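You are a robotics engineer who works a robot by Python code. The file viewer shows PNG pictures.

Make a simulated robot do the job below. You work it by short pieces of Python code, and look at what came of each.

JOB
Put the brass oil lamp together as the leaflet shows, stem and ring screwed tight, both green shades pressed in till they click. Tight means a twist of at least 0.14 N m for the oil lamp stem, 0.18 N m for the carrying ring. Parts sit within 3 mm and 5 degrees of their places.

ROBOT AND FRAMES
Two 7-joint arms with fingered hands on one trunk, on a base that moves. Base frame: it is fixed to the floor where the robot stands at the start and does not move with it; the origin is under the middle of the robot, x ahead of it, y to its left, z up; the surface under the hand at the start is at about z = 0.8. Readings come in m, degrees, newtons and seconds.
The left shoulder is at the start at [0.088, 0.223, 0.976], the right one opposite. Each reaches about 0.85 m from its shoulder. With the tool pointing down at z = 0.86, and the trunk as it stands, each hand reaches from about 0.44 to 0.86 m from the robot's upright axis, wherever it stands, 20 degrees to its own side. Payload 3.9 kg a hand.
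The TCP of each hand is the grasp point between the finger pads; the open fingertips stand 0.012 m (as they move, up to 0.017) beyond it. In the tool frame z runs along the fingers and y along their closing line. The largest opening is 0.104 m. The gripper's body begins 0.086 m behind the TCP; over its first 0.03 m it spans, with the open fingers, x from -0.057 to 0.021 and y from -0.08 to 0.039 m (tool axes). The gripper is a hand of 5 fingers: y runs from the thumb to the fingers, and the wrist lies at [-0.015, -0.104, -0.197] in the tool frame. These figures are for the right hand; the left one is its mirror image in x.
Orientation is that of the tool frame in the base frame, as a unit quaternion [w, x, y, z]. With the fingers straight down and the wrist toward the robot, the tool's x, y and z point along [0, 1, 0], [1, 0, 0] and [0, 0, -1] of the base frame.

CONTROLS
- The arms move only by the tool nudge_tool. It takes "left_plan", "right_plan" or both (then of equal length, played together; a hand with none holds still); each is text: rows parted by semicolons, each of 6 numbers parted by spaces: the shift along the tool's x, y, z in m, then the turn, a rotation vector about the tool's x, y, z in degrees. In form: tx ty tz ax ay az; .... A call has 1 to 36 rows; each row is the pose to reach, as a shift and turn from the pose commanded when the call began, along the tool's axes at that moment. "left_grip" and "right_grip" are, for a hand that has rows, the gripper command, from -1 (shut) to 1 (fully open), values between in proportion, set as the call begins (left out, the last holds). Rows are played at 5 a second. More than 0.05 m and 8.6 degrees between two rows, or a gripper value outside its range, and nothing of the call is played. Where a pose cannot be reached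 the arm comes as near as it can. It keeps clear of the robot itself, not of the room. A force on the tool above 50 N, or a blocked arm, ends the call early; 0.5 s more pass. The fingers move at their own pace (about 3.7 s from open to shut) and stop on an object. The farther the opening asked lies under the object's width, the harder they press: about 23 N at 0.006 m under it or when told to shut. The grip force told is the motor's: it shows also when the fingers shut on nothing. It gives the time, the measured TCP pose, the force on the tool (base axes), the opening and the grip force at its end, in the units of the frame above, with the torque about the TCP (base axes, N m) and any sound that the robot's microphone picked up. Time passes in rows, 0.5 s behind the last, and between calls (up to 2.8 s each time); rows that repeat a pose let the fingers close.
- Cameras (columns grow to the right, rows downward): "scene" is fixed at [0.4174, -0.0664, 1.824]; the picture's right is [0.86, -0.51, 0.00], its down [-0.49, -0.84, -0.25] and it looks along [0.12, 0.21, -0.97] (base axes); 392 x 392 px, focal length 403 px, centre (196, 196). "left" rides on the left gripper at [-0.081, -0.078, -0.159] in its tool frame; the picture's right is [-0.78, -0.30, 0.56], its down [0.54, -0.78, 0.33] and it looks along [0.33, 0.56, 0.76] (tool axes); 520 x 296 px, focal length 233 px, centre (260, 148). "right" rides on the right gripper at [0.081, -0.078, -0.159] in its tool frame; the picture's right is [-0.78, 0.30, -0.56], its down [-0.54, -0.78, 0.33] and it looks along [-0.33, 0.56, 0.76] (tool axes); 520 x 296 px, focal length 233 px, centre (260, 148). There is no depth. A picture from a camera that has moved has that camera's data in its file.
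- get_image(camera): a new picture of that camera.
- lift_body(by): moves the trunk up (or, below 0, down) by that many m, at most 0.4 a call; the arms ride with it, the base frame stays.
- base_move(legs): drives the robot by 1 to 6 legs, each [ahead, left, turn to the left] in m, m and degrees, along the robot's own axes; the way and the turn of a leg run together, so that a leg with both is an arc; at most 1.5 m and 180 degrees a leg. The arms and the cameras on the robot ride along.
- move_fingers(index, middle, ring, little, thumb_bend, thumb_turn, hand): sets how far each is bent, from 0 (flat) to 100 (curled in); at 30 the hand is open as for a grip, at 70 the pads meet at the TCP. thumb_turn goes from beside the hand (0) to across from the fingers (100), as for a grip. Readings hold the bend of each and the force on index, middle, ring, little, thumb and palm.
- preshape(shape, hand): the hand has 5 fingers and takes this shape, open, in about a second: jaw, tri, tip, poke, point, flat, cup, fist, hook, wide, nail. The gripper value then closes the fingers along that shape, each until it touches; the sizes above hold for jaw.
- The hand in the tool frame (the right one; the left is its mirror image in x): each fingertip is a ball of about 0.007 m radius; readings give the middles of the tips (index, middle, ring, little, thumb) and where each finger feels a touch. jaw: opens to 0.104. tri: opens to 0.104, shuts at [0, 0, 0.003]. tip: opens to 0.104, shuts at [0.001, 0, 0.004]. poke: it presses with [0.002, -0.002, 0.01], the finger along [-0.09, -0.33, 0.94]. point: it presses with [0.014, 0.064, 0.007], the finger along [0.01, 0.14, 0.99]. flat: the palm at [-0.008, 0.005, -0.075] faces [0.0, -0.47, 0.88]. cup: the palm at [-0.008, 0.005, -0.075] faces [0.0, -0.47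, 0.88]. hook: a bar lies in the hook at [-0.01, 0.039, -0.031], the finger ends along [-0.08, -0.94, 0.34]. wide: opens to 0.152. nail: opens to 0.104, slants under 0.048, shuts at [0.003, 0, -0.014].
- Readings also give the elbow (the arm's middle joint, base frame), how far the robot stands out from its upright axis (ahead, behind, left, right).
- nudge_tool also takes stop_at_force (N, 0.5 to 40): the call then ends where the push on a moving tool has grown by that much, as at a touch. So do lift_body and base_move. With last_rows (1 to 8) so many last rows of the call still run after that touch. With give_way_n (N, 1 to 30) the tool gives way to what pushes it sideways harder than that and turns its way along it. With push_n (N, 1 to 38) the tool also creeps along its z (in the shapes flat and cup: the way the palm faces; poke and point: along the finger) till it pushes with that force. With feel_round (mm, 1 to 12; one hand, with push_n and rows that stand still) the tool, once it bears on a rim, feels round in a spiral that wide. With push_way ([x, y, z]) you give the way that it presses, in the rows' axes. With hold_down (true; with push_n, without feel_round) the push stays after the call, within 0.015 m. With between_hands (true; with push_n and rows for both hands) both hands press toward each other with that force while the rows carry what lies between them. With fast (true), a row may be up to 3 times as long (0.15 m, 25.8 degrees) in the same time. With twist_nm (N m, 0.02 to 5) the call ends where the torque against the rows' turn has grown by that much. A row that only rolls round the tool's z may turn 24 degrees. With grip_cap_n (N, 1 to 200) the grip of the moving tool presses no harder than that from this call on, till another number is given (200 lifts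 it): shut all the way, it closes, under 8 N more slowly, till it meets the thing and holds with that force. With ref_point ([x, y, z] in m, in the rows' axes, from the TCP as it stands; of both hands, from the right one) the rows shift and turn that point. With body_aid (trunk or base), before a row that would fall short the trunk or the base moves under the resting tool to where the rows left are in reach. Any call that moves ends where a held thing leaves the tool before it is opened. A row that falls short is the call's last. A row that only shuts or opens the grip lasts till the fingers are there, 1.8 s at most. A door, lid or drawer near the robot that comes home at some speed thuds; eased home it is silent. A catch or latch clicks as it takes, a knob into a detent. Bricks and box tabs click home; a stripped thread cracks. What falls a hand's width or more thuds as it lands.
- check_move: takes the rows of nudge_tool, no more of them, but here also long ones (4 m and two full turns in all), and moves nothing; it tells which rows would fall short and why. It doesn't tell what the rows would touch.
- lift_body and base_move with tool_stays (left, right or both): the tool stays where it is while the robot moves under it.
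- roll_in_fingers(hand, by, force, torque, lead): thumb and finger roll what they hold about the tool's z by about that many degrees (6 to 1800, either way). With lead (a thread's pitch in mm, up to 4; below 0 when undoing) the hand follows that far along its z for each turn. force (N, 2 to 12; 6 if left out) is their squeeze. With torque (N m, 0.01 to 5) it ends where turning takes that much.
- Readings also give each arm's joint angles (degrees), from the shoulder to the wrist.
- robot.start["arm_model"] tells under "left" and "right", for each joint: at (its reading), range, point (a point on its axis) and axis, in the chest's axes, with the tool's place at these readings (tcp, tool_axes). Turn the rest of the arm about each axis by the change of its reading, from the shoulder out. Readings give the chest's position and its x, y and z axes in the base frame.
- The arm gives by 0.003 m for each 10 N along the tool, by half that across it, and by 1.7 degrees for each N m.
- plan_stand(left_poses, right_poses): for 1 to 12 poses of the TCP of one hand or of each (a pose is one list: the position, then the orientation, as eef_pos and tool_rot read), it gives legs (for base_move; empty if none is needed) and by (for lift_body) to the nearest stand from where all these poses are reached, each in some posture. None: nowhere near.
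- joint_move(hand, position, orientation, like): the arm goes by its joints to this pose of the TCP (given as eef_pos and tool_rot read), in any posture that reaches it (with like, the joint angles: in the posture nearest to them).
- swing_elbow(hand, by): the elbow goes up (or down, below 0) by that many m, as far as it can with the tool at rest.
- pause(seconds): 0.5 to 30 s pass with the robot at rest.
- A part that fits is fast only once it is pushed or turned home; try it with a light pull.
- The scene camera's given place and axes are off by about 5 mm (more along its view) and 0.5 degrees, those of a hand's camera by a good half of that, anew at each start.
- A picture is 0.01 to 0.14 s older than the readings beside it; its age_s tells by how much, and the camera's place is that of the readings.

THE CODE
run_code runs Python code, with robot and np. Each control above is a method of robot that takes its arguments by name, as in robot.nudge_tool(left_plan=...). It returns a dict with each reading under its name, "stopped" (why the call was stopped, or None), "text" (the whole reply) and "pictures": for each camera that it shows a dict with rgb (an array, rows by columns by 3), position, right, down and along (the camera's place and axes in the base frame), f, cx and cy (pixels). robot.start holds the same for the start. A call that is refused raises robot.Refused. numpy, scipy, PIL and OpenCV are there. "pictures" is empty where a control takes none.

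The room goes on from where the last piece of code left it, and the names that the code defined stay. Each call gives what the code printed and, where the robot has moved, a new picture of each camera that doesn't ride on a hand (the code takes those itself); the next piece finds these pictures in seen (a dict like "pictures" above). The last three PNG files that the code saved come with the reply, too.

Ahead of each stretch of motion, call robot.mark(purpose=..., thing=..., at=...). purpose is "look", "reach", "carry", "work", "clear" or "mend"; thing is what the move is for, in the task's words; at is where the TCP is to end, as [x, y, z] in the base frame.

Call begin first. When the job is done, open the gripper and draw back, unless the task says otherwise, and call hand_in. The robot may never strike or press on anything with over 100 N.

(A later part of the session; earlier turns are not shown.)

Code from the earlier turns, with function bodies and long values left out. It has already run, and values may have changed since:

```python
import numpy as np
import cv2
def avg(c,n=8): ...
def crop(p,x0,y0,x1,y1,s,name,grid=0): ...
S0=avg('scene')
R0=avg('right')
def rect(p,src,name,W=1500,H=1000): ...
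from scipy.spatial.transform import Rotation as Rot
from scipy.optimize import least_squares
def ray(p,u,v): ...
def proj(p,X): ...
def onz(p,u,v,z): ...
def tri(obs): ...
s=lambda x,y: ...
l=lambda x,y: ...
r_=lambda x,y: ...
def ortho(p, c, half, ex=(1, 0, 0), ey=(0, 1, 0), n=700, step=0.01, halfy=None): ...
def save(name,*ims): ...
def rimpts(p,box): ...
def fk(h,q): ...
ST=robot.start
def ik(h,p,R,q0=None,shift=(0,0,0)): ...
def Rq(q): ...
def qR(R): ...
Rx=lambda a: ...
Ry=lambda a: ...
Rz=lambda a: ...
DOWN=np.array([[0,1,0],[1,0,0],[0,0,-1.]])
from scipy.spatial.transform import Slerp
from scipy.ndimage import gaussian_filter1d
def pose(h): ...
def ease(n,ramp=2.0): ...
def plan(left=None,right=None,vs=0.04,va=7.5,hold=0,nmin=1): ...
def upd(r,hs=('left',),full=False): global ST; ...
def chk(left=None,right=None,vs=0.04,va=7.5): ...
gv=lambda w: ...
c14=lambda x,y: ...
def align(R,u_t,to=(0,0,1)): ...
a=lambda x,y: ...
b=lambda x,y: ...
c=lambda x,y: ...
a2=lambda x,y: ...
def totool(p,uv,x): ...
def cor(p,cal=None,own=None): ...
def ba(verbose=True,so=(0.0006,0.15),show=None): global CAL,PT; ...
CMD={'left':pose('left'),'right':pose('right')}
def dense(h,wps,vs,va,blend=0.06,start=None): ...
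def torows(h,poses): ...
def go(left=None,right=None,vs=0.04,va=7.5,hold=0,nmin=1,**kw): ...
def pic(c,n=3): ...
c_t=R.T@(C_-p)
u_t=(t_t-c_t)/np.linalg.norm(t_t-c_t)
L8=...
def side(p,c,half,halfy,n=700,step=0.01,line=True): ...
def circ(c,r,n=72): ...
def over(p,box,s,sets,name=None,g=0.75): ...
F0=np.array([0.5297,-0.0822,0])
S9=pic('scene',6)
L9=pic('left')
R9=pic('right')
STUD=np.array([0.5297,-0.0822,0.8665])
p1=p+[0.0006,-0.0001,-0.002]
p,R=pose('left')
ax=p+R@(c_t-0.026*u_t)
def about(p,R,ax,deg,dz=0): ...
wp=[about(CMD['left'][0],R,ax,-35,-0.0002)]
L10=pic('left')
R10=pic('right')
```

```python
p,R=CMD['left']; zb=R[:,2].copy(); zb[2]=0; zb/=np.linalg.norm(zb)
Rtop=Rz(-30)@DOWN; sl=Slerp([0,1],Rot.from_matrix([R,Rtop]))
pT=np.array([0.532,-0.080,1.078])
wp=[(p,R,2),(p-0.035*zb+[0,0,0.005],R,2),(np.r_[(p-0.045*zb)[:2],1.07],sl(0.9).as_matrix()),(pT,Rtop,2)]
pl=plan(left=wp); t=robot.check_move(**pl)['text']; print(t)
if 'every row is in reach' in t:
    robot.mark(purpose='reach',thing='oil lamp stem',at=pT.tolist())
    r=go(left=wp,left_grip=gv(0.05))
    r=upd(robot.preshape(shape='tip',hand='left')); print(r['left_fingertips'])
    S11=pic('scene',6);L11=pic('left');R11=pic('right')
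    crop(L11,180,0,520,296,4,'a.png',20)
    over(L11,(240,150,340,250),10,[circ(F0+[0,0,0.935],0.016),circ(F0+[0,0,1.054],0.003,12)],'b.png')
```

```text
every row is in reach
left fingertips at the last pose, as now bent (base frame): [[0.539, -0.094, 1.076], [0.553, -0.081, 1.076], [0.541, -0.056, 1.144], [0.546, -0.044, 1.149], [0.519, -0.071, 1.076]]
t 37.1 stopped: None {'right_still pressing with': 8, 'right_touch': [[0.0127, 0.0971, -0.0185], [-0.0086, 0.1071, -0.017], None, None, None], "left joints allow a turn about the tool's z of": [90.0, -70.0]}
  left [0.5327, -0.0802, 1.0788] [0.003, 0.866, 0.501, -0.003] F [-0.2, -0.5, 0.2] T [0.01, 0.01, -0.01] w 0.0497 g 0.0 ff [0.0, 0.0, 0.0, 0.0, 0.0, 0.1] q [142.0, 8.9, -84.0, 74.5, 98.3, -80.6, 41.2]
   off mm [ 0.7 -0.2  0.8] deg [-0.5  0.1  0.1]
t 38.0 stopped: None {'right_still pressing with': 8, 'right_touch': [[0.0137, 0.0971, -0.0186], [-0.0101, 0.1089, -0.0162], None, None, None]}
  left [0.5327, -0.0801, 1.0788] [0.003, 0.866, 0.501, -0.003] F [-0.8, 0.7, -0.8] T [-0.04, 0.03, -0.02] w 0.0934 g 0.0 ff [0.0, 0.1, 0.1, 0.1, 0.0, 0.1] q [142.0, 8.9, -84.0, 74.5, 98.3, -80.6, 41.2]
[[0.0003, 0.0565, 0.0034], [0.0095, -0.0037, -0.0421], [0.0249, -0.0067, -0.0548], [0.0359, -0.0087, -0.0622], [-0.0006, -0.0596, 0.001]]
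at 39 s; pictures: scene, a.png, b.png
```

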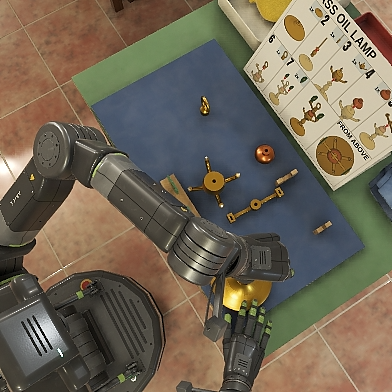

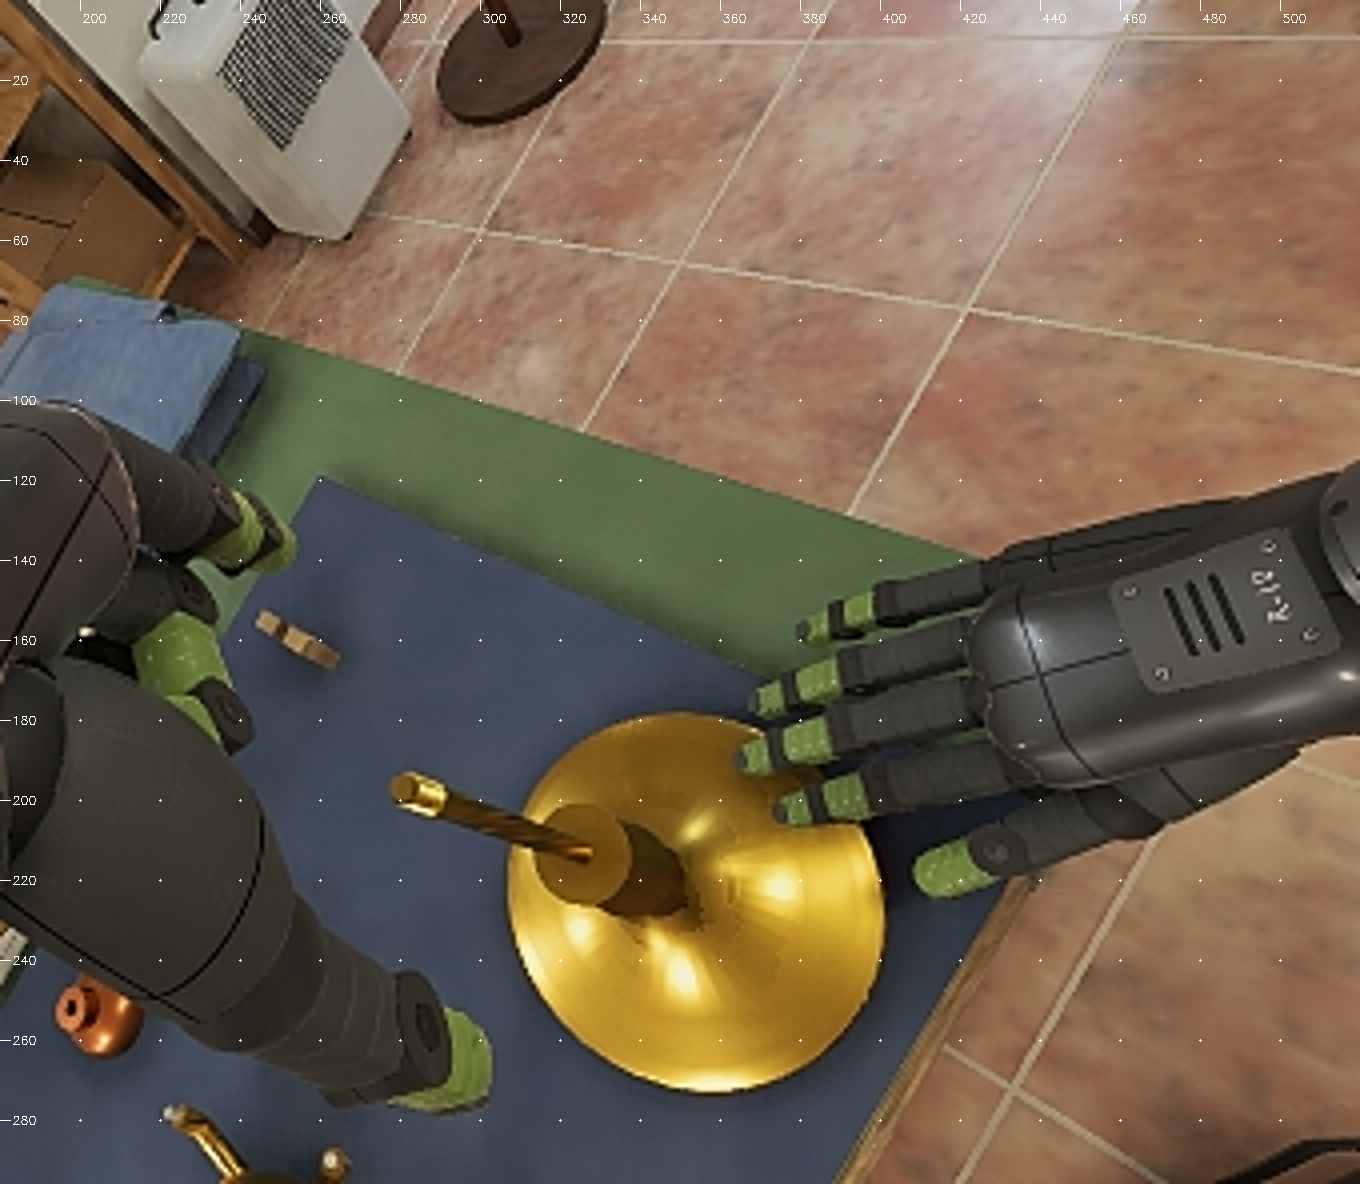

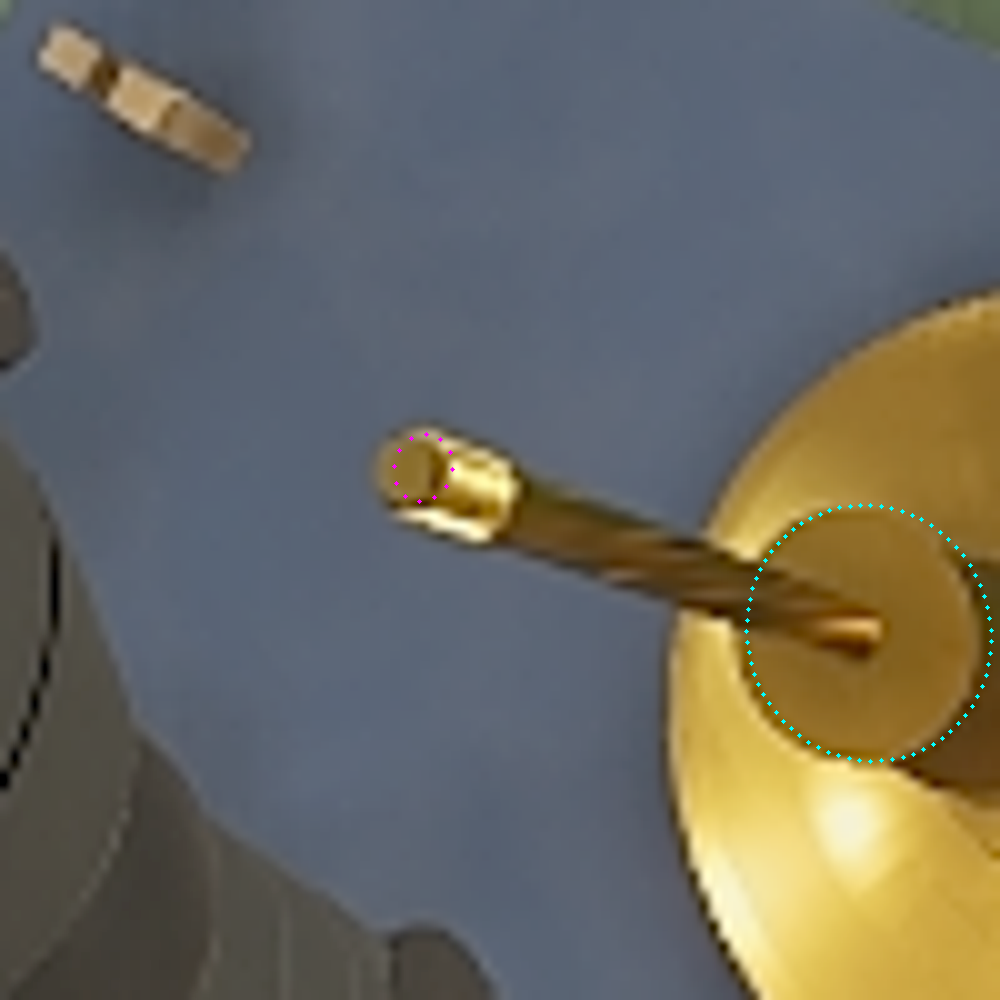

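```python
T_=onz(cor(L11),280.8,197,1.0545); C_=onz(cor(L11),326.1,213.3,0.9355); print(T_,C_)
off=L11['pose'][0]-CMD['left'][0]; print(off)
pP=np.r_[T_[:2],1.038]-off*[0.5,0.5,0]
robot.mark(purpose='reach',thing='oil lamp stem',at=pP.tolist())
r=go(left=[(pP,Rtop)],left_grip=gv(0.018),nmin=9,hold=1); print(r['left_fingertips'])
robot.mark(purpose='work',thing='oil lamp stem',at=(pP-[0,0,0.0025]).tolist())
r=upd(robot.roll_in_fingers(hand='left',by=1080,force=8,torque=0.2,lead=1.25),full=True)
L12=pic('left');R12=pic('right')
save('a.png',side(R12,STUD,0.035,0.04)); crop(L12,200,100,440,296,5,'b.png',20)
```

```text
[ 0.5306 -0.0813  1.0545] [ 0.5299 -0.0817  0.9355]
[ 0.0017 -0.0006  0.0003]
t 41.9 stopped: None {'right_still pressing with': 8, 'right_touch': [None, [-0.0096, 0.1058, -0.0156], None, None, None], "left joints allow a turn about the tool's z of": [100.0, -80.0]}
  left [0.5297, -0.0813, 1.0388] [0.003, 0.866, 0.501, -0.003] F [0.5, 0.3, 0.1] T [0.04, -0.05, -0.03] w 0.0173 g 0.1 ff [0.0, 0.1, 0.0, 0.1, 0.0, 0.0] q [139.5, 11.1, -86.3, 82.0, 95.7, -76.9, 46.0]
   off mm [-0.1 -0.3  0.8] deg [-0.5  0.1  0.1]
[[-0.0007, 0.0174, 0.0044], [0.0097, -0.004, -0.0469], [0.0249, -0.0067, -0.0548], [0.0379, -0.0076, -0.0617], [0.0008, -0.0166, 0.0025]]
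t: 105.2
left_eef_pos: [0.5235, -0.0788, 1.0342]
left_tool_rot: [-0.007, 0.954, 0.299, -0.002]
left_contact_force: [-4.2, -0.5, 0.8]
left_mean force: [-2.22, -1.64, 0.39]
left_torque: [0.03, 0.01, -0.02]
left_gripper_width: 0.0001
left_grasp_force: 23.2
left_shape: tip
left_bend: [71.0, 96.0, 98.0, 99.0, 70.0, 100.0]
left_finger forces: [0.0, 0.1, 0.1, 0.0, 0.0, 0.0]
left_fingertips: [[-0.0019, 0.003, 0.0033], [0.0091, -0.0033, -0.0523], [0.0248, -0.0069, -0.0602], [0.0357, -0.0083, -0.0658], [0.0009, -0.0036, 0.0024]]
left_joint angles: [128.2, 12.3, -72.8, 79.2, 97.6, -79.7, 17.8]
left_elbow: [0.3852, 0.274, 1.1037]
right_eef_pos: [0.4422, -0.1996, 0.796]
right_tool_rot: [0.021, 0.424, 0.904, 0.048]
right_contact_force: [0.2, -1.2, 7.8]
right_mean force: [-0.22, -1.65, 8.14]
right_still pressing with: 8
right_torque: [0.51, -0.69, -0.1]
right_gripper_width: 0.0002
right_grasp_force: 0.0
right_shape: flat
right_bend: [0.0, 0.0, 0.0, 0.0, 70.0, 0.0]
right_finger forces: [0.0, 8.0, 0.0, 0.1, 0.1, 0.1]
right_fingertips: [[0.0127, 0.0977, -0.0276], [-0.0107, 0.1061, -0.0196], [-0.0313, 0.097, -0.0238], [-0.0551, 0.0763, -0.038], [0.0398, 0.0574, -0.0474]]
right_touch: [-, [-0.0104, 0.1075, -0.0157], -, -, -]
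right_joint angles: [93.8, 76.6, -74.9, 136.0, -105.8, 54.0, -156.0]
right_elbow: [0.1812, -0.537, 0.9615]
trunk travel left (down, up): [-0.111, 0.281]
robot x, y, heading: [-0.0025, -0.0011, -0.2]
stands out: [0.589, 0.444, 0.345, 0.607]
chest position: [0.0515, -0.0015, 0.9845]
chest axes: [[0.9613, 0.0006, -0.2756], [-0.0001, 1.0, 0.0017], [0.2756, -0.0016, 0.9613]]
fingers rolled: 1068.0
strokes: 21
stopped: the grip shut on nothing
ex [ 0.4761 -0.8794  0.    ] mm/px 0.1
at 105 s; pictures: scene, a.png, b.png
```

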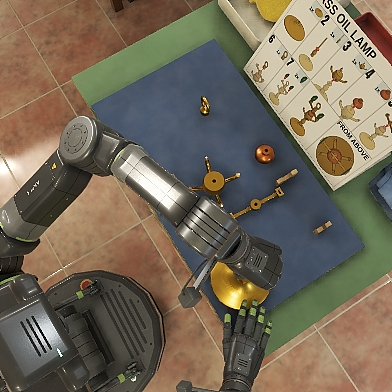

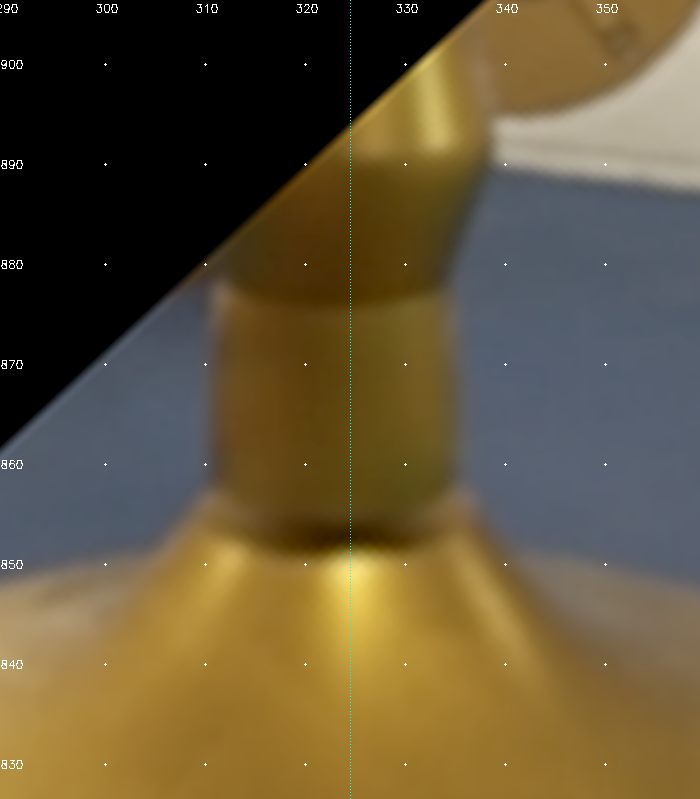

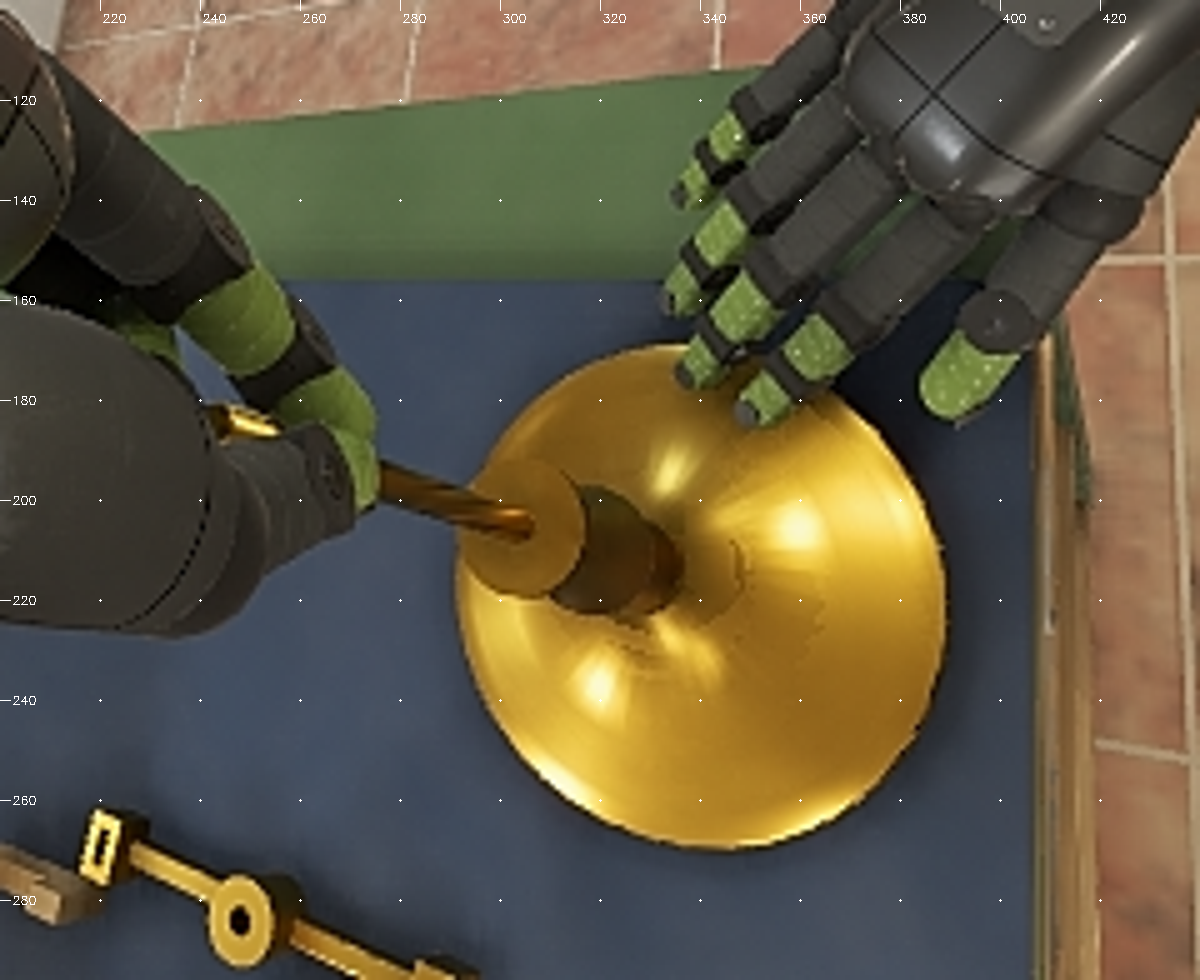

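```python
R12=pic('right',12)
ims=[side(p,STUD,0.022,0.03,n=550,line=False) for p in (R9,R10,R12)]
ims=[np.clip(i.astype(float)*1.5,0,255).astype(np.uint8) for i in ims]
save('a.png',*ims)
for im in ims:
    col=im[:,265:295,:].astype(float).mean(1)[:,0]; g=np.gradient(gaussian_filter1d(col,4))
    z=STUD[2]+0.03-(np.arange(len(col))+.5)*0.06/len(col)
    from scipy.signal import find_peaks
    pk=find_peaks(np.abs(g),height=0.35)[0]; print([(round(z[i]*1000,1),round(g[i],1)) for i in pk])
save('b.png',side(L8,STUD+[0,0,0.203],0.012,0.014,n=600,line=False),side(L10,STUD+[0,0.004,0.183],0.012,0.014,n=600,line=False))
```

```text
ex [ 0.4752 -0.8799  0.    ] mm/px 0.08
ex [ 0.4758 -0.8796  0.    ] mm/px 0.08
ex [ 0.4761 -0.8794  0.    ] mm/px 0.08
[(np.float64(894.9), np.float64(4.5)), (np.float64(886.1), np.float64(1.5)), (np.float64(863.8), np.float64(-0.9)), (np.float64(861.9), np.float64(0.6)), (np.float64(858.3), np.float64(-0.8)), (np.float64(851.7), np.float64(3.0)), (np.float64(848.3), np.float64(1.9))]
[(np.float64(895.7), np.float64(8.1)), (np.float64(889.7), np.float64(-2.5)), (np.float64(876.5), np.float64(-0.4)), (np.float64(874.5), np.float64(1.8)), (np.float64(852.6), np.float64(-2.4)), (np.float64(849.7), np.float64(9.8))]
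[(np.float64(894.5), np.float64(8.1)), (np.float64(890.6), np.float64(-2.7)), (np.float64(875.7), np.float64(1.8)), (np.float64(854.1), np.float64(-2.1)), (np.float64(851.4), np.float64(9.5))]
ex [-0.3709 -0.9287  0.    ] mm/px 0.04
ex [-0.8428 -0.5383  0.    ] mm/px 0.04
at 105 s; pictures: a.png, b.png
```

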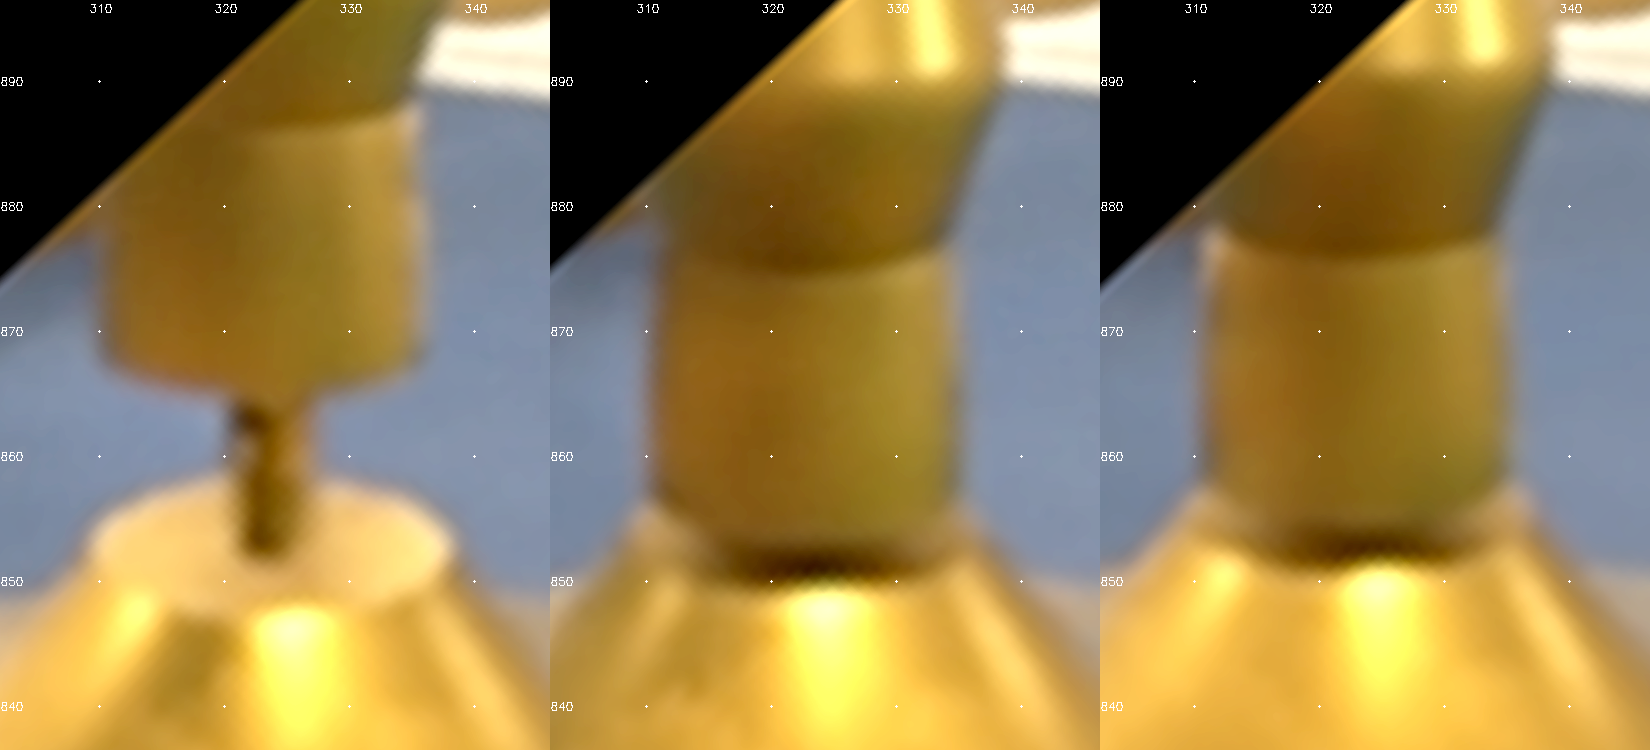

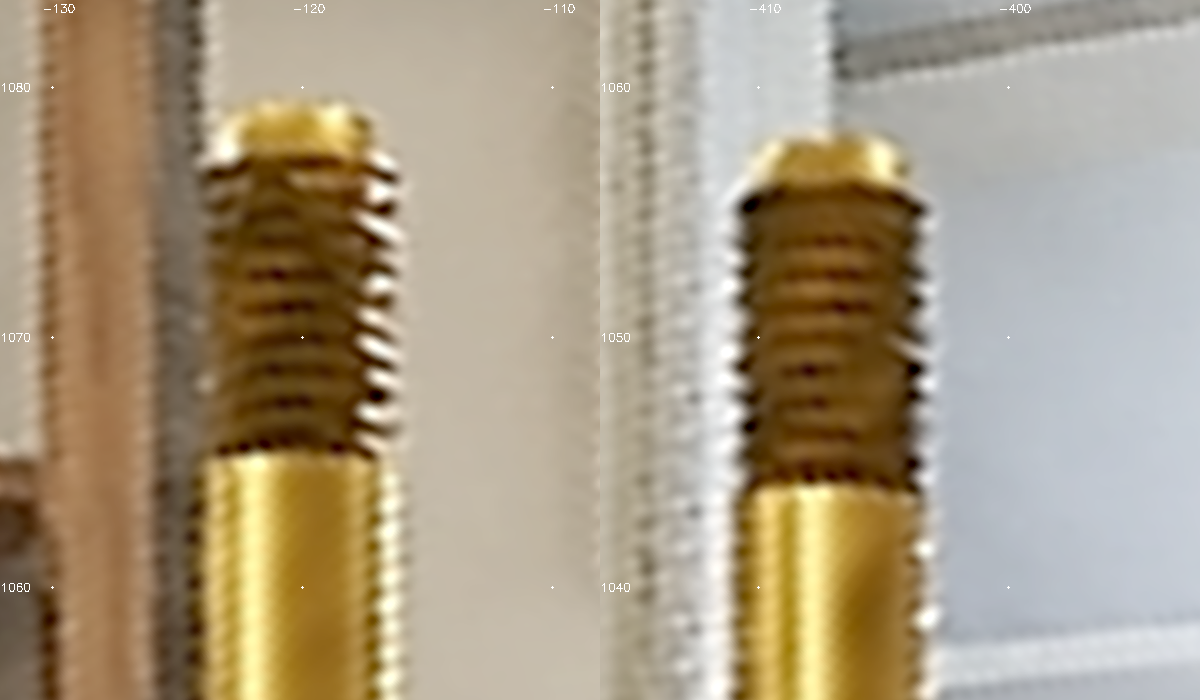

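```python
AX=np.array([0.530,-0.0817,0.890])
def Rb(yaw,t=30): return Rz(yaw)@Rx(-t)@DOWN
print(Rb(0)[:,2],Rb(0).T@[0,0,1])
q=ST['left_joint angles']
for yaw in (0,20,40,60,80):
    o=ik('left',AX,Rb(yaw),q); q=o[0]; print(yaw,o)
q=ST['left_joint angles']
for yaw in (-20,-50,-80,-110,-140,-170):
    o=ik('left',AX,Rb(yaw),q); q=o[0]; print(yaw,o)
CMD['left']=pose('left')
seq=[(AX+[0,0,0.18],Rb(-20)),(AX,Rb(20))]+[(AX,Rb(y)) for y in (30,40,50,60,70,40,0,-40,-80,-100,-120,-140,-160)]
print(robot.check_move(left_plan=torows('left',seq))['text'])
```

```text
[ 0.    -0.5   -0.866] [-0.5    0.    -0.866]
0 (array([102.,  20., -71., 110.,  55., -79.,  97.]), 0.0, array([0.4007, 0.3176, 0.9615]), array([0.4256, 0.0299, 1.0533]))
20 (array([104.,  13., -74., 110.,  48., -96., 118.]), 0.0, array([0.4104, 0.279 , 0.9723]), array([ 0.3937, -0.0126,  1.0533]))
40 (array([ 106.,    5.,  -75.,  105.,   46., -112.,  136.]), 0.0, array([0.4154, 0.228 , 0.9788]), array([ 0.3783, -0.0634,  1.0533]))
60 (array([ 118.,   -3.,  -87.,   95.,   61., -115.,  159.]), 0.0, array([0.406 , 0.1855, 1.0446]), array([ 0.3812, -0.1164,  1.0533]))
80 (array([ 127.,  -12.,  -97.,   80.,   79., -115.,  172.]), 6.5, array([0.3833, 0.1344, 1.087 ]), array([ 0.4075, -0.1661,  1.0563]))
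-20 (array([104.,  25., -74., 103.,  72., -63.,  71.]), 0.0, array([0.393 , 0.3405, 0.9721]), array([0.4701, 0.0589, 1.0533]))
-50 (array([ 98.,  19., -63.,  85.,  95., -70.,  23.]), 0.0, array([0.4015, 0.3089, 0.9384]), array([0.5484, 0.07  , 1.0533]))
-80 (array([ 99.,   5., -58.,  58., 108., -90., -15.]), 0.0, array([0.4141, 0.2337, 0.9466]), array([0.6218, 0.0405, 1.0533]))
-110 (array([ 113.,  -19.,  -72.,    7.,  120., -114.,  -60.]), 3.7, array([0.3882, 0.0967, 1.016 ]), array([ 0.6659, -0.0185,  1.0541]))
-140 (array([ 121.,  -20., -123.,   18.,  164., -115.,  -85.]), 37.8, array([0.382 , 0.0934, 1.0424]), array([ 0.6379, -0.0669,  1.0678]))
-170 (array([ 129.,  -23., -130.,   30.,  159., -115., -113.]), 56.2, array([0.3648, 0.079 , 1.0775]), array([ 0.5923, -0.1212,  1.0786]))
left hand would fall short: row 13, 14, 15 (row 13: the arm is stretched; short by 0.001 m and 13.0 degrees; no clear posture reaches the last pose from here; it does with the base 0.2 m ahead and 0.0 to the left; with body_aid the robot looks for a place from which the rows are in reach)
left fingertips at the last pose, as now bent (base frame): [[0.528, -0.08, 0.889], [0.547, -0.112, 0.931], [0.556, -0.127, 0.931], [0.562, -0.139, 0.93], [0.536, -0.08, 0.888]]
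at 105 s; pictures: scene
```

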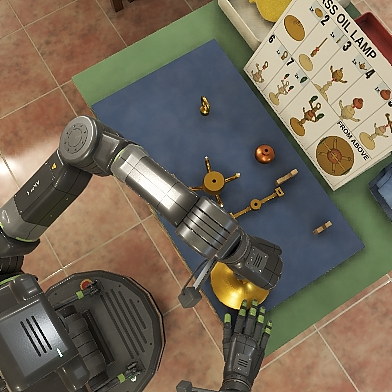

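```python
p,R=CMD['left']
def Pb(yaw,z): return np.r_[AX[:2],z]-Rb(yaw)@[0,0,0.0035]
robot.mark(purpose='mend',thing='oil lamp stem',at=Pb(58,0.8905).tolist())
r=go(left=[(p,R,2),(np.r_[AX[:2],1.075],Rz(15)@R,3)],left_grip=gv(0.045))
r=upd(robot.preshape(shape='tri',hand='left'))
r=go(left=[(Pb(0,1.04),Rb(-5,28)),(Pb(58,0.905),Rb(58)),(Pb(58,0.8905),Rb(58),1.5)],left_grip=gv(0.044),hold=1)
print(r['left_elbow'],r['left_fingertips'],r['right_contact_force'])
L13=pic('left');R13=pic('right')
over(L13,(180,80,400,296),5,[circ(np.r_[AX[:2],0.9355],0.016),circ(np.r_[AX[:2],0.8195],0.0755,200)],'a.png');save('b.png',side(R13,STUD,0.045,0.04))
```

```text
t 108.3 stopped: None {'right_still pressing with': 8, 'right_touch': [None, [-0.0092, 0.1073, -0.015], None, None, None], "left joints allow a turn about the tool's z of": [80.0, -80.0]}
  left [0.5313, -0.0808, 1.0752] [-0.004, 0.906, 0.422, -0.004] F [-0.6, 1.3, -0.1] T [-0.02, -0.03, 0.01] w 0.0458 g 0.0 ff [0.1, 0.0, 0.0, 0.1, 0.1, 0.0] q [134.8, 8.6, -74.3, 73.6, 94.6, -84.3, 30.9]
   off mm [1.3 0.9 0.2] deg [-0.3 -0.   0.1]
t 109.2 stopped: None {'right_still pressing with': 8, 'right_touch': [None, [-0.0095, 0.106, -0.015], None, None, None]}
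  left [0.5317, -0.0804, 1.0751] [-0.004, 0.907, 0.421, -0.004] F [-0.4, -0.2, 0.3] T [0.0, -0.05, -0.01] w 0.0919 g 0.0 ff [0.0, 0.0, 0.0, 0.0, 0.0, 0.1] q [134.7, 8.7, -74.3, 73.6, 94.6, -84.2, 30.9]
t 113.4 stopped: None {'right_still pressing with': 8, 'right_touch': [None, [-0.0104, 0.107, -0.0154], None, None, None], "left joints allow a turn about the tool's z of": [310.0, -20.0]}
  left [0.5311, -0.0796, 0.8938] [0.249, 0.268, 0.928, -0.072] F [0.5, 0.0, -0.2] T [-0.02, -0.01, -0.02] w 0.0437 g 0.0 ff [0.0, 0.1, 0.1, 0.1, 0.0, 0.1] q [128.2, -1.9, -96.0, 96.8, 71.2, -104.6, 161.8]
   off mm [2.6 1.2 0.3] deg [-0.  -0.  -0.2]
[0.3902, 0.1931, 1.0963] [[-0.0078, 0.0294, 0.0044], [0.0096, 0.0293, 0.0044], [0.0247, -0.0071, -0.0559], [0.0358, -0.0081, -0.0621], [-0.0001, -0.0301, 0.003]] [0.8, -0.7, 7.6]
ex [ 0.4785 -0.8781  0.    ] mm/px 0.12857142857142856
at 113 s; pictures: scene, a.png, b.png
```

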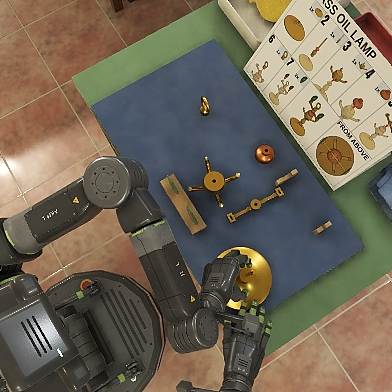

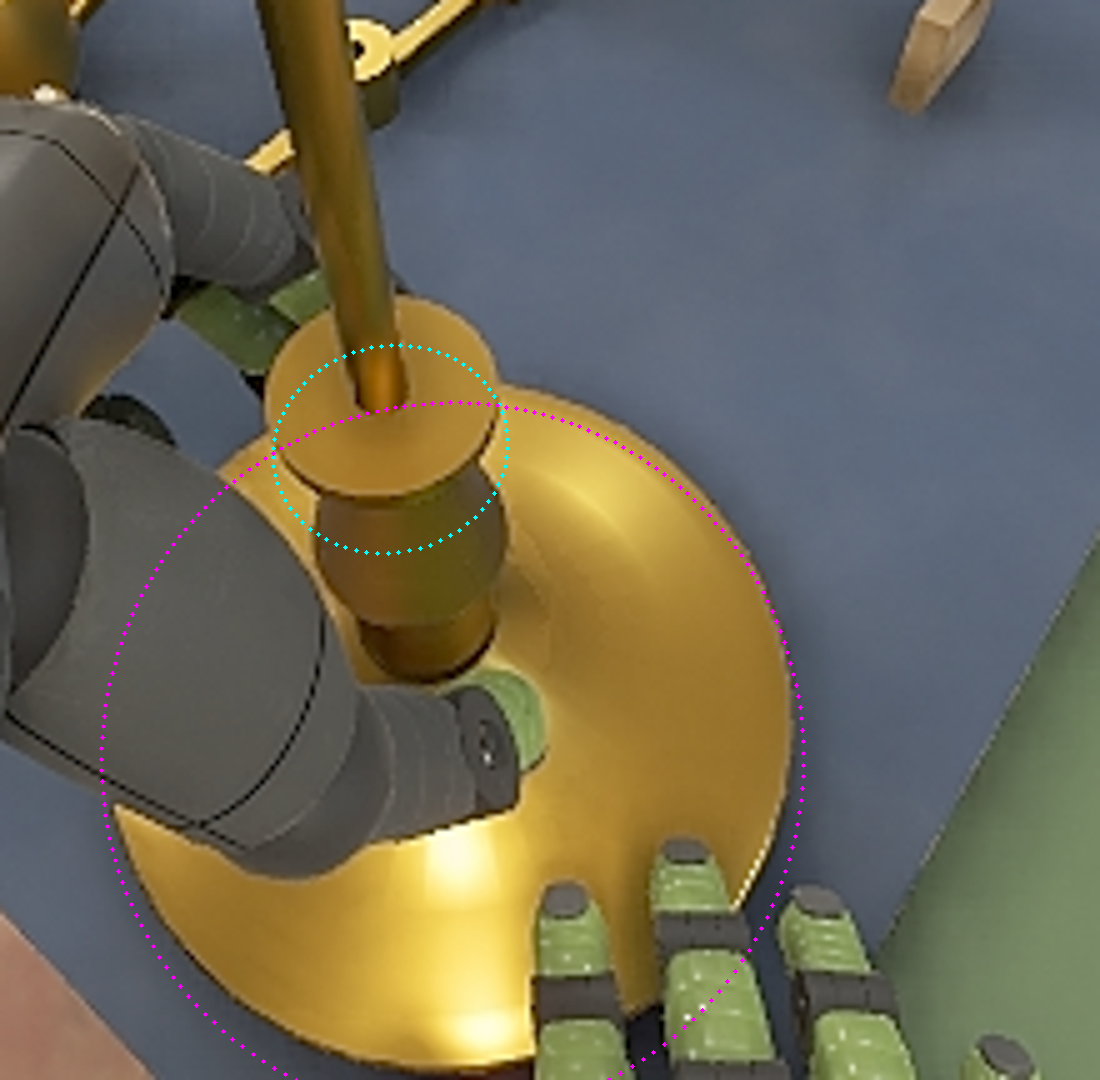

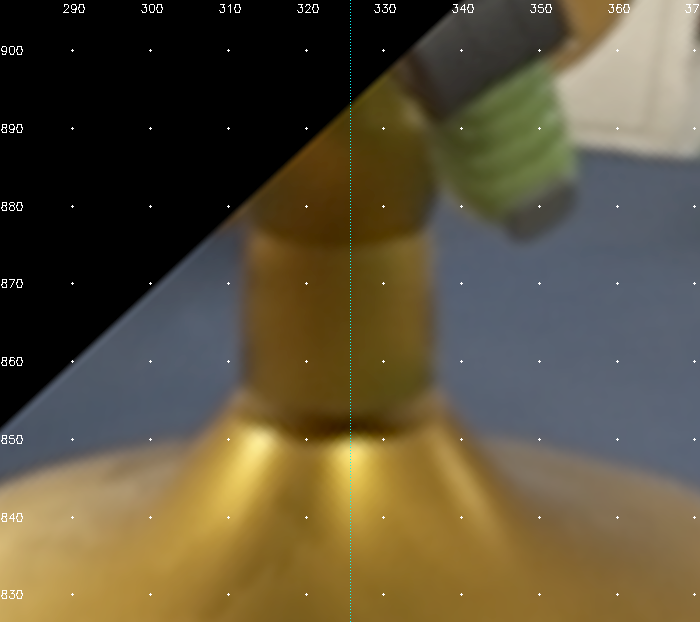

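```python
S13=pic('scene',6)
def shift(a,b,box):
    x0,y0,x1,y1=box; A=cv2.cvtColor(a['rgb'],cv2.COLOR_RGB2GRAY)[y0:y1,x0:x1].astype(np.float32); B=cv2.cvtColor(b['rgb'],cv2.COLOR_RGB2GRAY)[y0:y1,x0:x1].astype(np.float32)
    W=np.eye(2,3,dtype=np.float32); cc,W=cv2.findTransformECC(A,B,W,cv2.MOTION_TRANSLATION,(3,100,1e-6),None,1); return W[:,2],cc
print('base',shift(S0,S13,(100,320,165,390)),'chest',shift(S0,S13,(10,290,90,370)),'font',shift(S0,S13,(195,150,240,210)),'foot',shift(S0,S13,(250,245,275,285)))
print('L13',onz(cor(L13),256.4,158.8,0.9355),L13['pose'][0],CMD['left'][0])
print('L12',onz(cor(L12),200+520/5,100+527/5,0.9355),L12['pose'][0])
def rimfit(p,z=0.8195,r=0.0755,c0=None,free=False):
    q=cor(p); g=p['rgb'].astype(np.float32); g=(g[...,0]-g[...,2])/(g.sum(-1)+30)
    c=np.array(c0 if c0 is not None else F0[:2]); 
    for it in range(2):
        pts_=[]
        for a in np.linspace(0,2*np.pi,120,endpoint=False):
            rr=np.linspace(r-0.012,r+0.012,49); X=np.c_[c[0]+rr*np.cos(a),c[1]+rr*np.sin(a),0*rr+z]; uv=proj(q,X)-.5
            if uv.min()<0 or uv[:,0].max()>g.shape[1]-1 or uv[:,1].max()>g.shape[0]-1: continue
            v=cv2.remap(g,uv[None,:,0].astype(np.float32),uv[None,:,1].astype(np.float32),cv2.INTER_LINEAR)[0]
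            if v[0]>0.2 and v[-1]<-0.05:
                th=0.15; i=np.where(v>th)[0].max()
                if v[min(i+7,48)]<-0.02: pts_.append(X[i]+(X[i+1]-X[i])*(v[i]-th)/(v[i]-v[i+1]))
        pts_=np.array(pts_)
        res=least_squares(lambda x:np.linalg.norm(pts_[:,:2]-x[:2],axis=1)-x[2],[*c,r],loss='soft_l1',f_scale=0.0004); c=res.x[:2]
    return res.x,len(pts_),np.std(res.fun)
for n,p in (('S0',S0),('S13',S13),('R0',R0),('L11',L11),('L12',L12),('L13',L13)): print(n,rimfit(p))
over(L13,(180,0,520,296),4,[[PT[k] for k in ('slotF','slotN','vb3','vb4','vb1','vb5','vb6','bar','matc','wickR','wickF','font','cap')]],'a.png')
```

```text
base (array([0.0384, 0.2109], dtype=float32), 0.9533535389978457) chest (array([-0.7913,  0.9217], dtype=float32), 0.8918553263895638) font (array([-0.0088, -0.0926], dtype=float32), 0.970131888085231) foot (array([ 0.6303, -0.9167], dtype=float32), 0.9682811281094986)
L13 [ 0.5353 -0.0757  0.9355] [ 0.5321 -0.0809  0.8938] [ 0.5285 -0.0808  0.8935]
L12 [ 0.5327 -0.0792  0.9355] [ 0.5246 -0.0792  1.0358]
S0 (array([ 0.5297, -0.0818,  0.0763]), 100, np.float64(0.0007396653258002227))
S13 (array([ 0.5308, -0.0787,  0.0765]), 45, np.float64(0.0006945867663921526))
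R0 (array([ 0.53  , -0.0818,  0.0759]), 114, np.float64(0.0005651010262210677))
L11 (array([ 0.5298, -0.0804,  0.0756]), 92, np.float64(0.0004412270735401406))
L12 (array([ 0.5312, -0.0788,  0.076 ]), 97, np.float64(0.00048080667575039625))
L13 (array([ 0.5346, -0.0764,  0.0755]), 51, np.float64(0.00032081584735417425))
at 113 s; pictures: a.png
```

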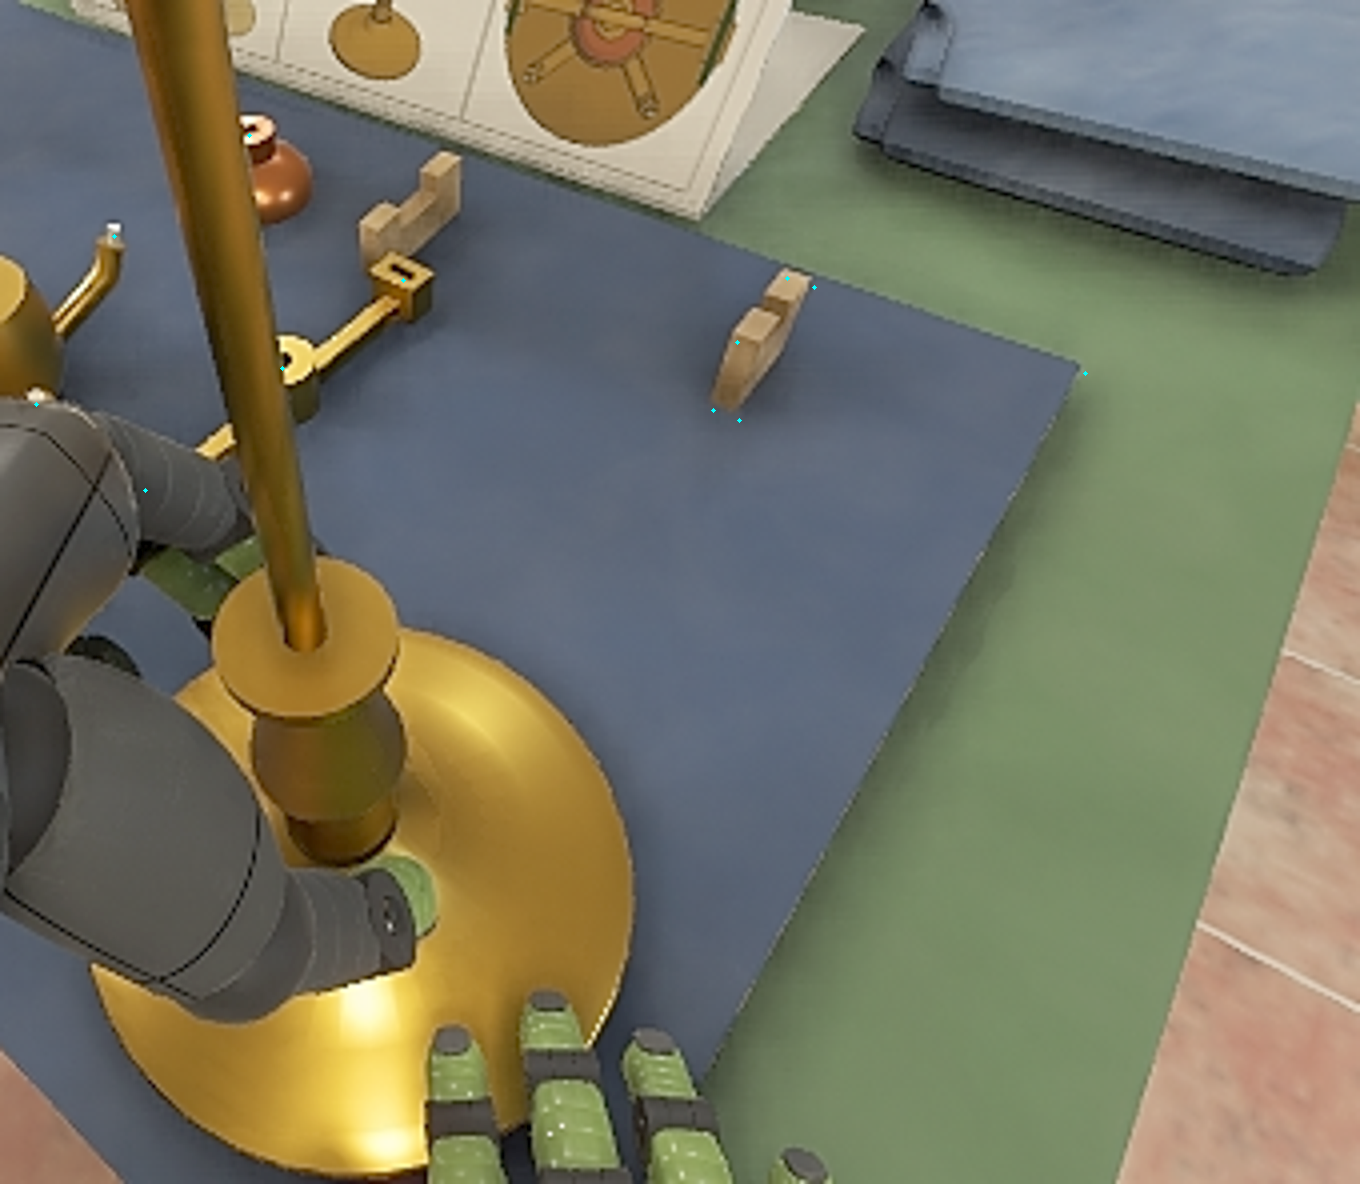

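```python
AXY={58:np.array([0.5314,-0.0759]),-40:np.array([0.5297,-0.079]),-92:np.array([0.5297,-0.0795])}
def Pb(yaw,z):
    ks=sorted(AXY); xy=[np.interp(yaw,ks,[AXY[k][i] for k in ks]) for i in (0,1)]
    return np.r_[xy,z]-Rb(yaw)@[0,0,0.0035]
def rows_go(h,poses,**kw):
    r=upd(robot.nudge_tool(**{h+'_plan':torows(h,poses)},**kw),[h])
    CMD[h]=poses[-1] if not r['stopped'] else pose(h)
    print('   off mm',np.round((pose(h)[0]-poses[-1][0])*1000,1),'yaw',round(float(np.degrees(np.arctan2(pose(h)[1][1,1],pose(h)[1][0,1]))),1))
    return r
zB=0.8905
robot.mark(purpose='work',thing='oil lamp stem',at=Pb(58,zB).tolist())
r=rows_go('left',[(Pb(58,zB),Rb(58))]*6,left_grip=-1)
def stroke(y0,y1,tw=0.1,step=8.4):
    global zB
    n=int(np.ceil((y0-y1)/step)); ys=np.linspace(y0,y1,n+1)[1:]
    r=rows_go('left',[(Pb(y,zB-0.00125*(y0-y)/360),Rb(y)) for y in ys],twist_nm=tw,stop_at_force=10)
    zB-=0.00125*(y0-y1)/360
    return r
if min(r['left_finger forces'][:2])>1.5 and np.linalg.norm(r['left_contact_force'])<6:
    r=stroke(58,-92); print(r['left_elbow'],r['left_fingertips'],r['right_contact_force'])
L14=pic('left');R14=pic('right',8); print(rimfit(L14),L14['pose'][0])
def gap(p):
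    im=side(p,STUD+[0.001,0.003,0],0.022,0.03,n=550,line=False); im=np.clip(im.astype(float)*1.5,0,255).astype(np.uint8)
    col=im[:,265:295,:].astype(float).mean(1)[:,0]; g=np.gradient(gaussian_filter1d(col,4))
    z=STUD[2]+0.03-(np.arange(len(col))+.5)*0.06/len(col)
    pk=find_peaks(np.abs(g),height=0.5)[0]; print([(round(float(z[i]*1000),1),round(float(g[i]),1)) for i in pk]); return im
crop(L14,180,80,400,296,4,'a.png',20);save('b.png',gap(R14))
```

```text
t 115.0 stopped: None {'left_mean force': [0.19, 0.05, 0.1], 'left_touch': [[-0.0069, 0.0133, 0.0046], [0.0068, 0.0146, 0.003], None, None, [0.001, -0.0175, 0.0046]], 'right_mean force': [0.63, -1.15, 7.68], 'right_still pressing with': 8, 'right_touch': [None, [-0.0095, 0.1062, -0.0145], None, None, None], "left joints allow a turn about the tool's z of": [330.0, -20.0]}
  left [0.5319, -0.0761, 0.8937] [0.249, 0.267, 0.928, -0.073] F [-0.1, -0.7, 0.6] T [-0.03, -0.01, -0.03] w 0.0228 g 18.5 ff [8.6, 6.7, 0.1, 0.0, 16.8, 0.0] q [128.1, -0.9, -96.0, 97.7, 71.0, -104.5, 161.6]
   off mm [ 2.  -1.1  0.2] yaw 57.9
t 119.3 stopped: None {'left_touch': [[-0.0078, 0.0117, 0.0033], [0.0072, 0.0139, 0.0024], None, None, [-0.0011, -0.0184, 0.0045]], 'right_still pressing with': 8, 'right_touch': [None, [-0.011, 0.1068, -0.0147], None, None, None], "left joints allow a turn about the tool's z of": [20.0, -130.0]}
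  left [0.534, -0.0798, 0.8935] [-0.001, 0.965, -0.02, -0.261] F [-0.5, 3.5, 0.0] T [0.09, -0.02, 0.04] w 0.0189 g 23.2 ff [10.1, 8.7, 0.1, 0.1, 23.0, 0.0] q [108.0, 0.6, -73.6, 43.6, 126.0, -94.1, -32.9]
   off mm [ 2.6 -0.2  0.5] yaw -92.2
[0.4145, 0.2092, 0.9936] [[-0.0097, 0.0148, 0.0046], [0.0091, 0.0155, 0.0036], [0.0249, -0.0054, -0.0652], [0.0371, -0.0062, -0.0703], [-0.002, -0.0229, 0.0033]] [-0.1, -1.4, 8.4]
(array([ 0.5329, -0.0776,  0.0762]), 56, np.float64(0.0004663744107509057)) [ 0.5346 -0.0784  0.8943]
ex [ 0.4838 -0.8752  0.    ] mm/px 0.08
[(892.6, 5.6), (889.7, -0.9), (874.7, 1.3), (852.9, -2.6), (850.5, 8.7)]
at 119 s; pictures: scene, a.png, b.png
```

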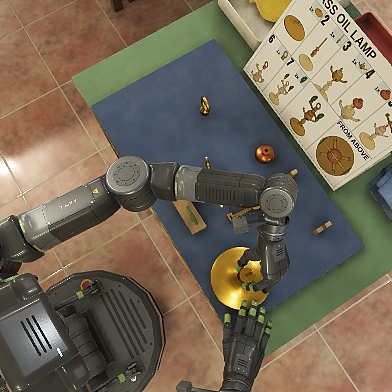

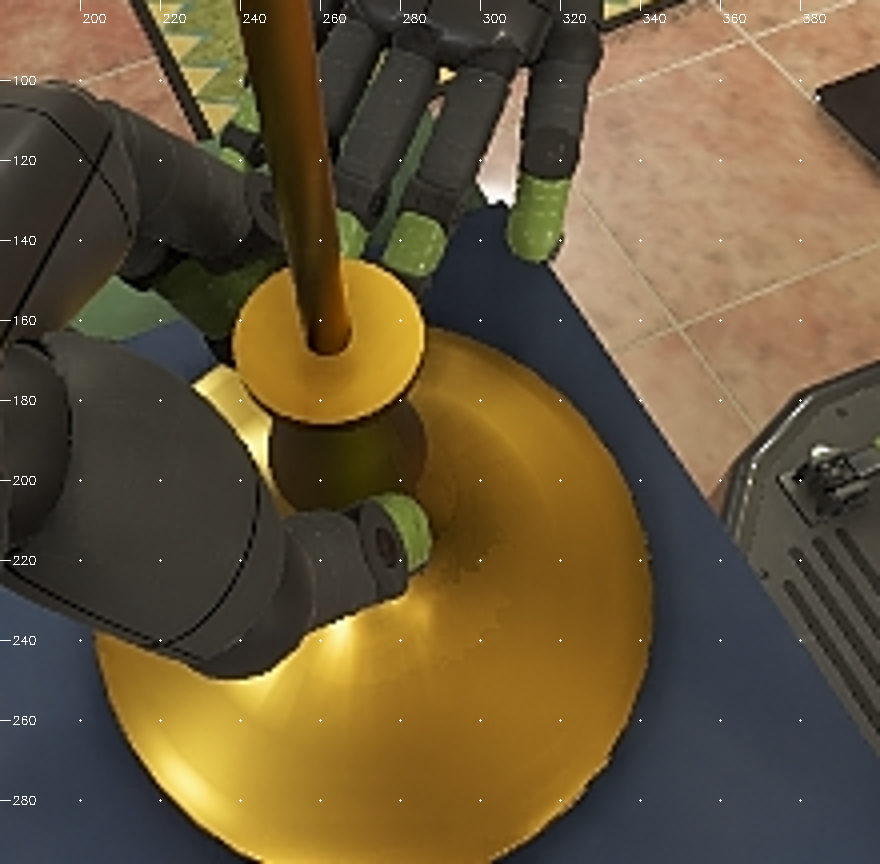

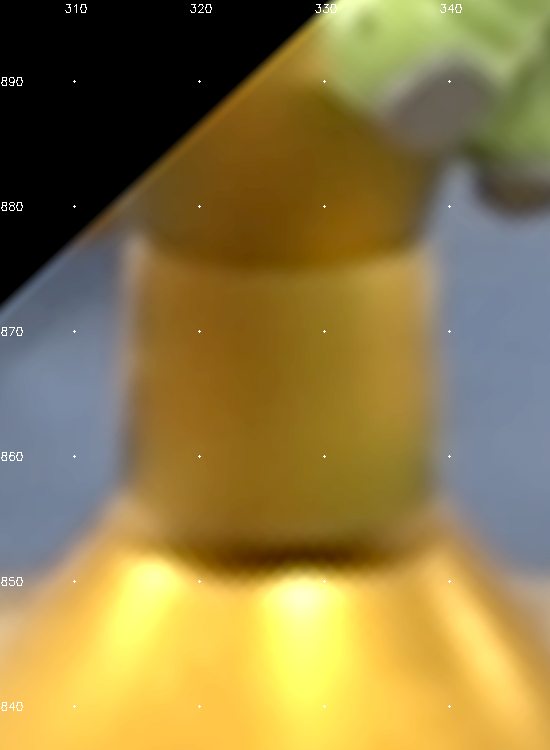

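```python
AXY[-92]=np.array([0.5297,-0.0775]); AXY[-40]=np.array([0.530,-0.078])
robot.mark(purpose='work',thing='oil lamp stem',at=Pb(-92,zB+0.004).tolist())
r=rows_go('left',[(Pb(-92,zB+d),Rb(-92)) for d in (0.001,0.002,0.003,0.004,0.004,0.004)],stop_at_force=8)
R15=pic('right',8); save('b.png',gap(R15))
```

```text
t 120.6 stopped: None {'left_mean force': [-2.95, 2.3, -4.06], 'left_touch': [[-0.0065, 0.0128, 0.0042], [0.007, 0.0129, 0.0038], None, None, [0.0008, -0.0178, 0.0045]], 'right_mean force': [0.01, -2.11, 8.58], 'right_still pressing with': 8, 'right_touch': [None, [-0.0094, 0.1061, -0.015], None, None, None], "left joints allow a turn about the tool's z of": [20.0, -130.0]}
  left [0.5336, -0.0774, 0.8939] [-0.001, 0.965, -0.021, -0.261] F [-2.8, 2.3, -4.3] T [0.09, -0.01, 0.08] w 0.0181 g 21.9 ff [9.6, 10.5, 0.0, 0.1, 21.7, 0.1] q [108.0, 0.8, -73.5, 43.8, 126.0, -94.3, -32.7]
   off mm [ 2.2  0.2 -3.1] yaw -92.4
ex [ 0.484  -0.8751  0.    ] mm/px 0.08
[(892.2, 5.4), (890.0, -1.0), (874.8, 1.8), (852.9, -3.0), (850.6, 8.8)]
at 121 s; pictures: scene, b.png
```

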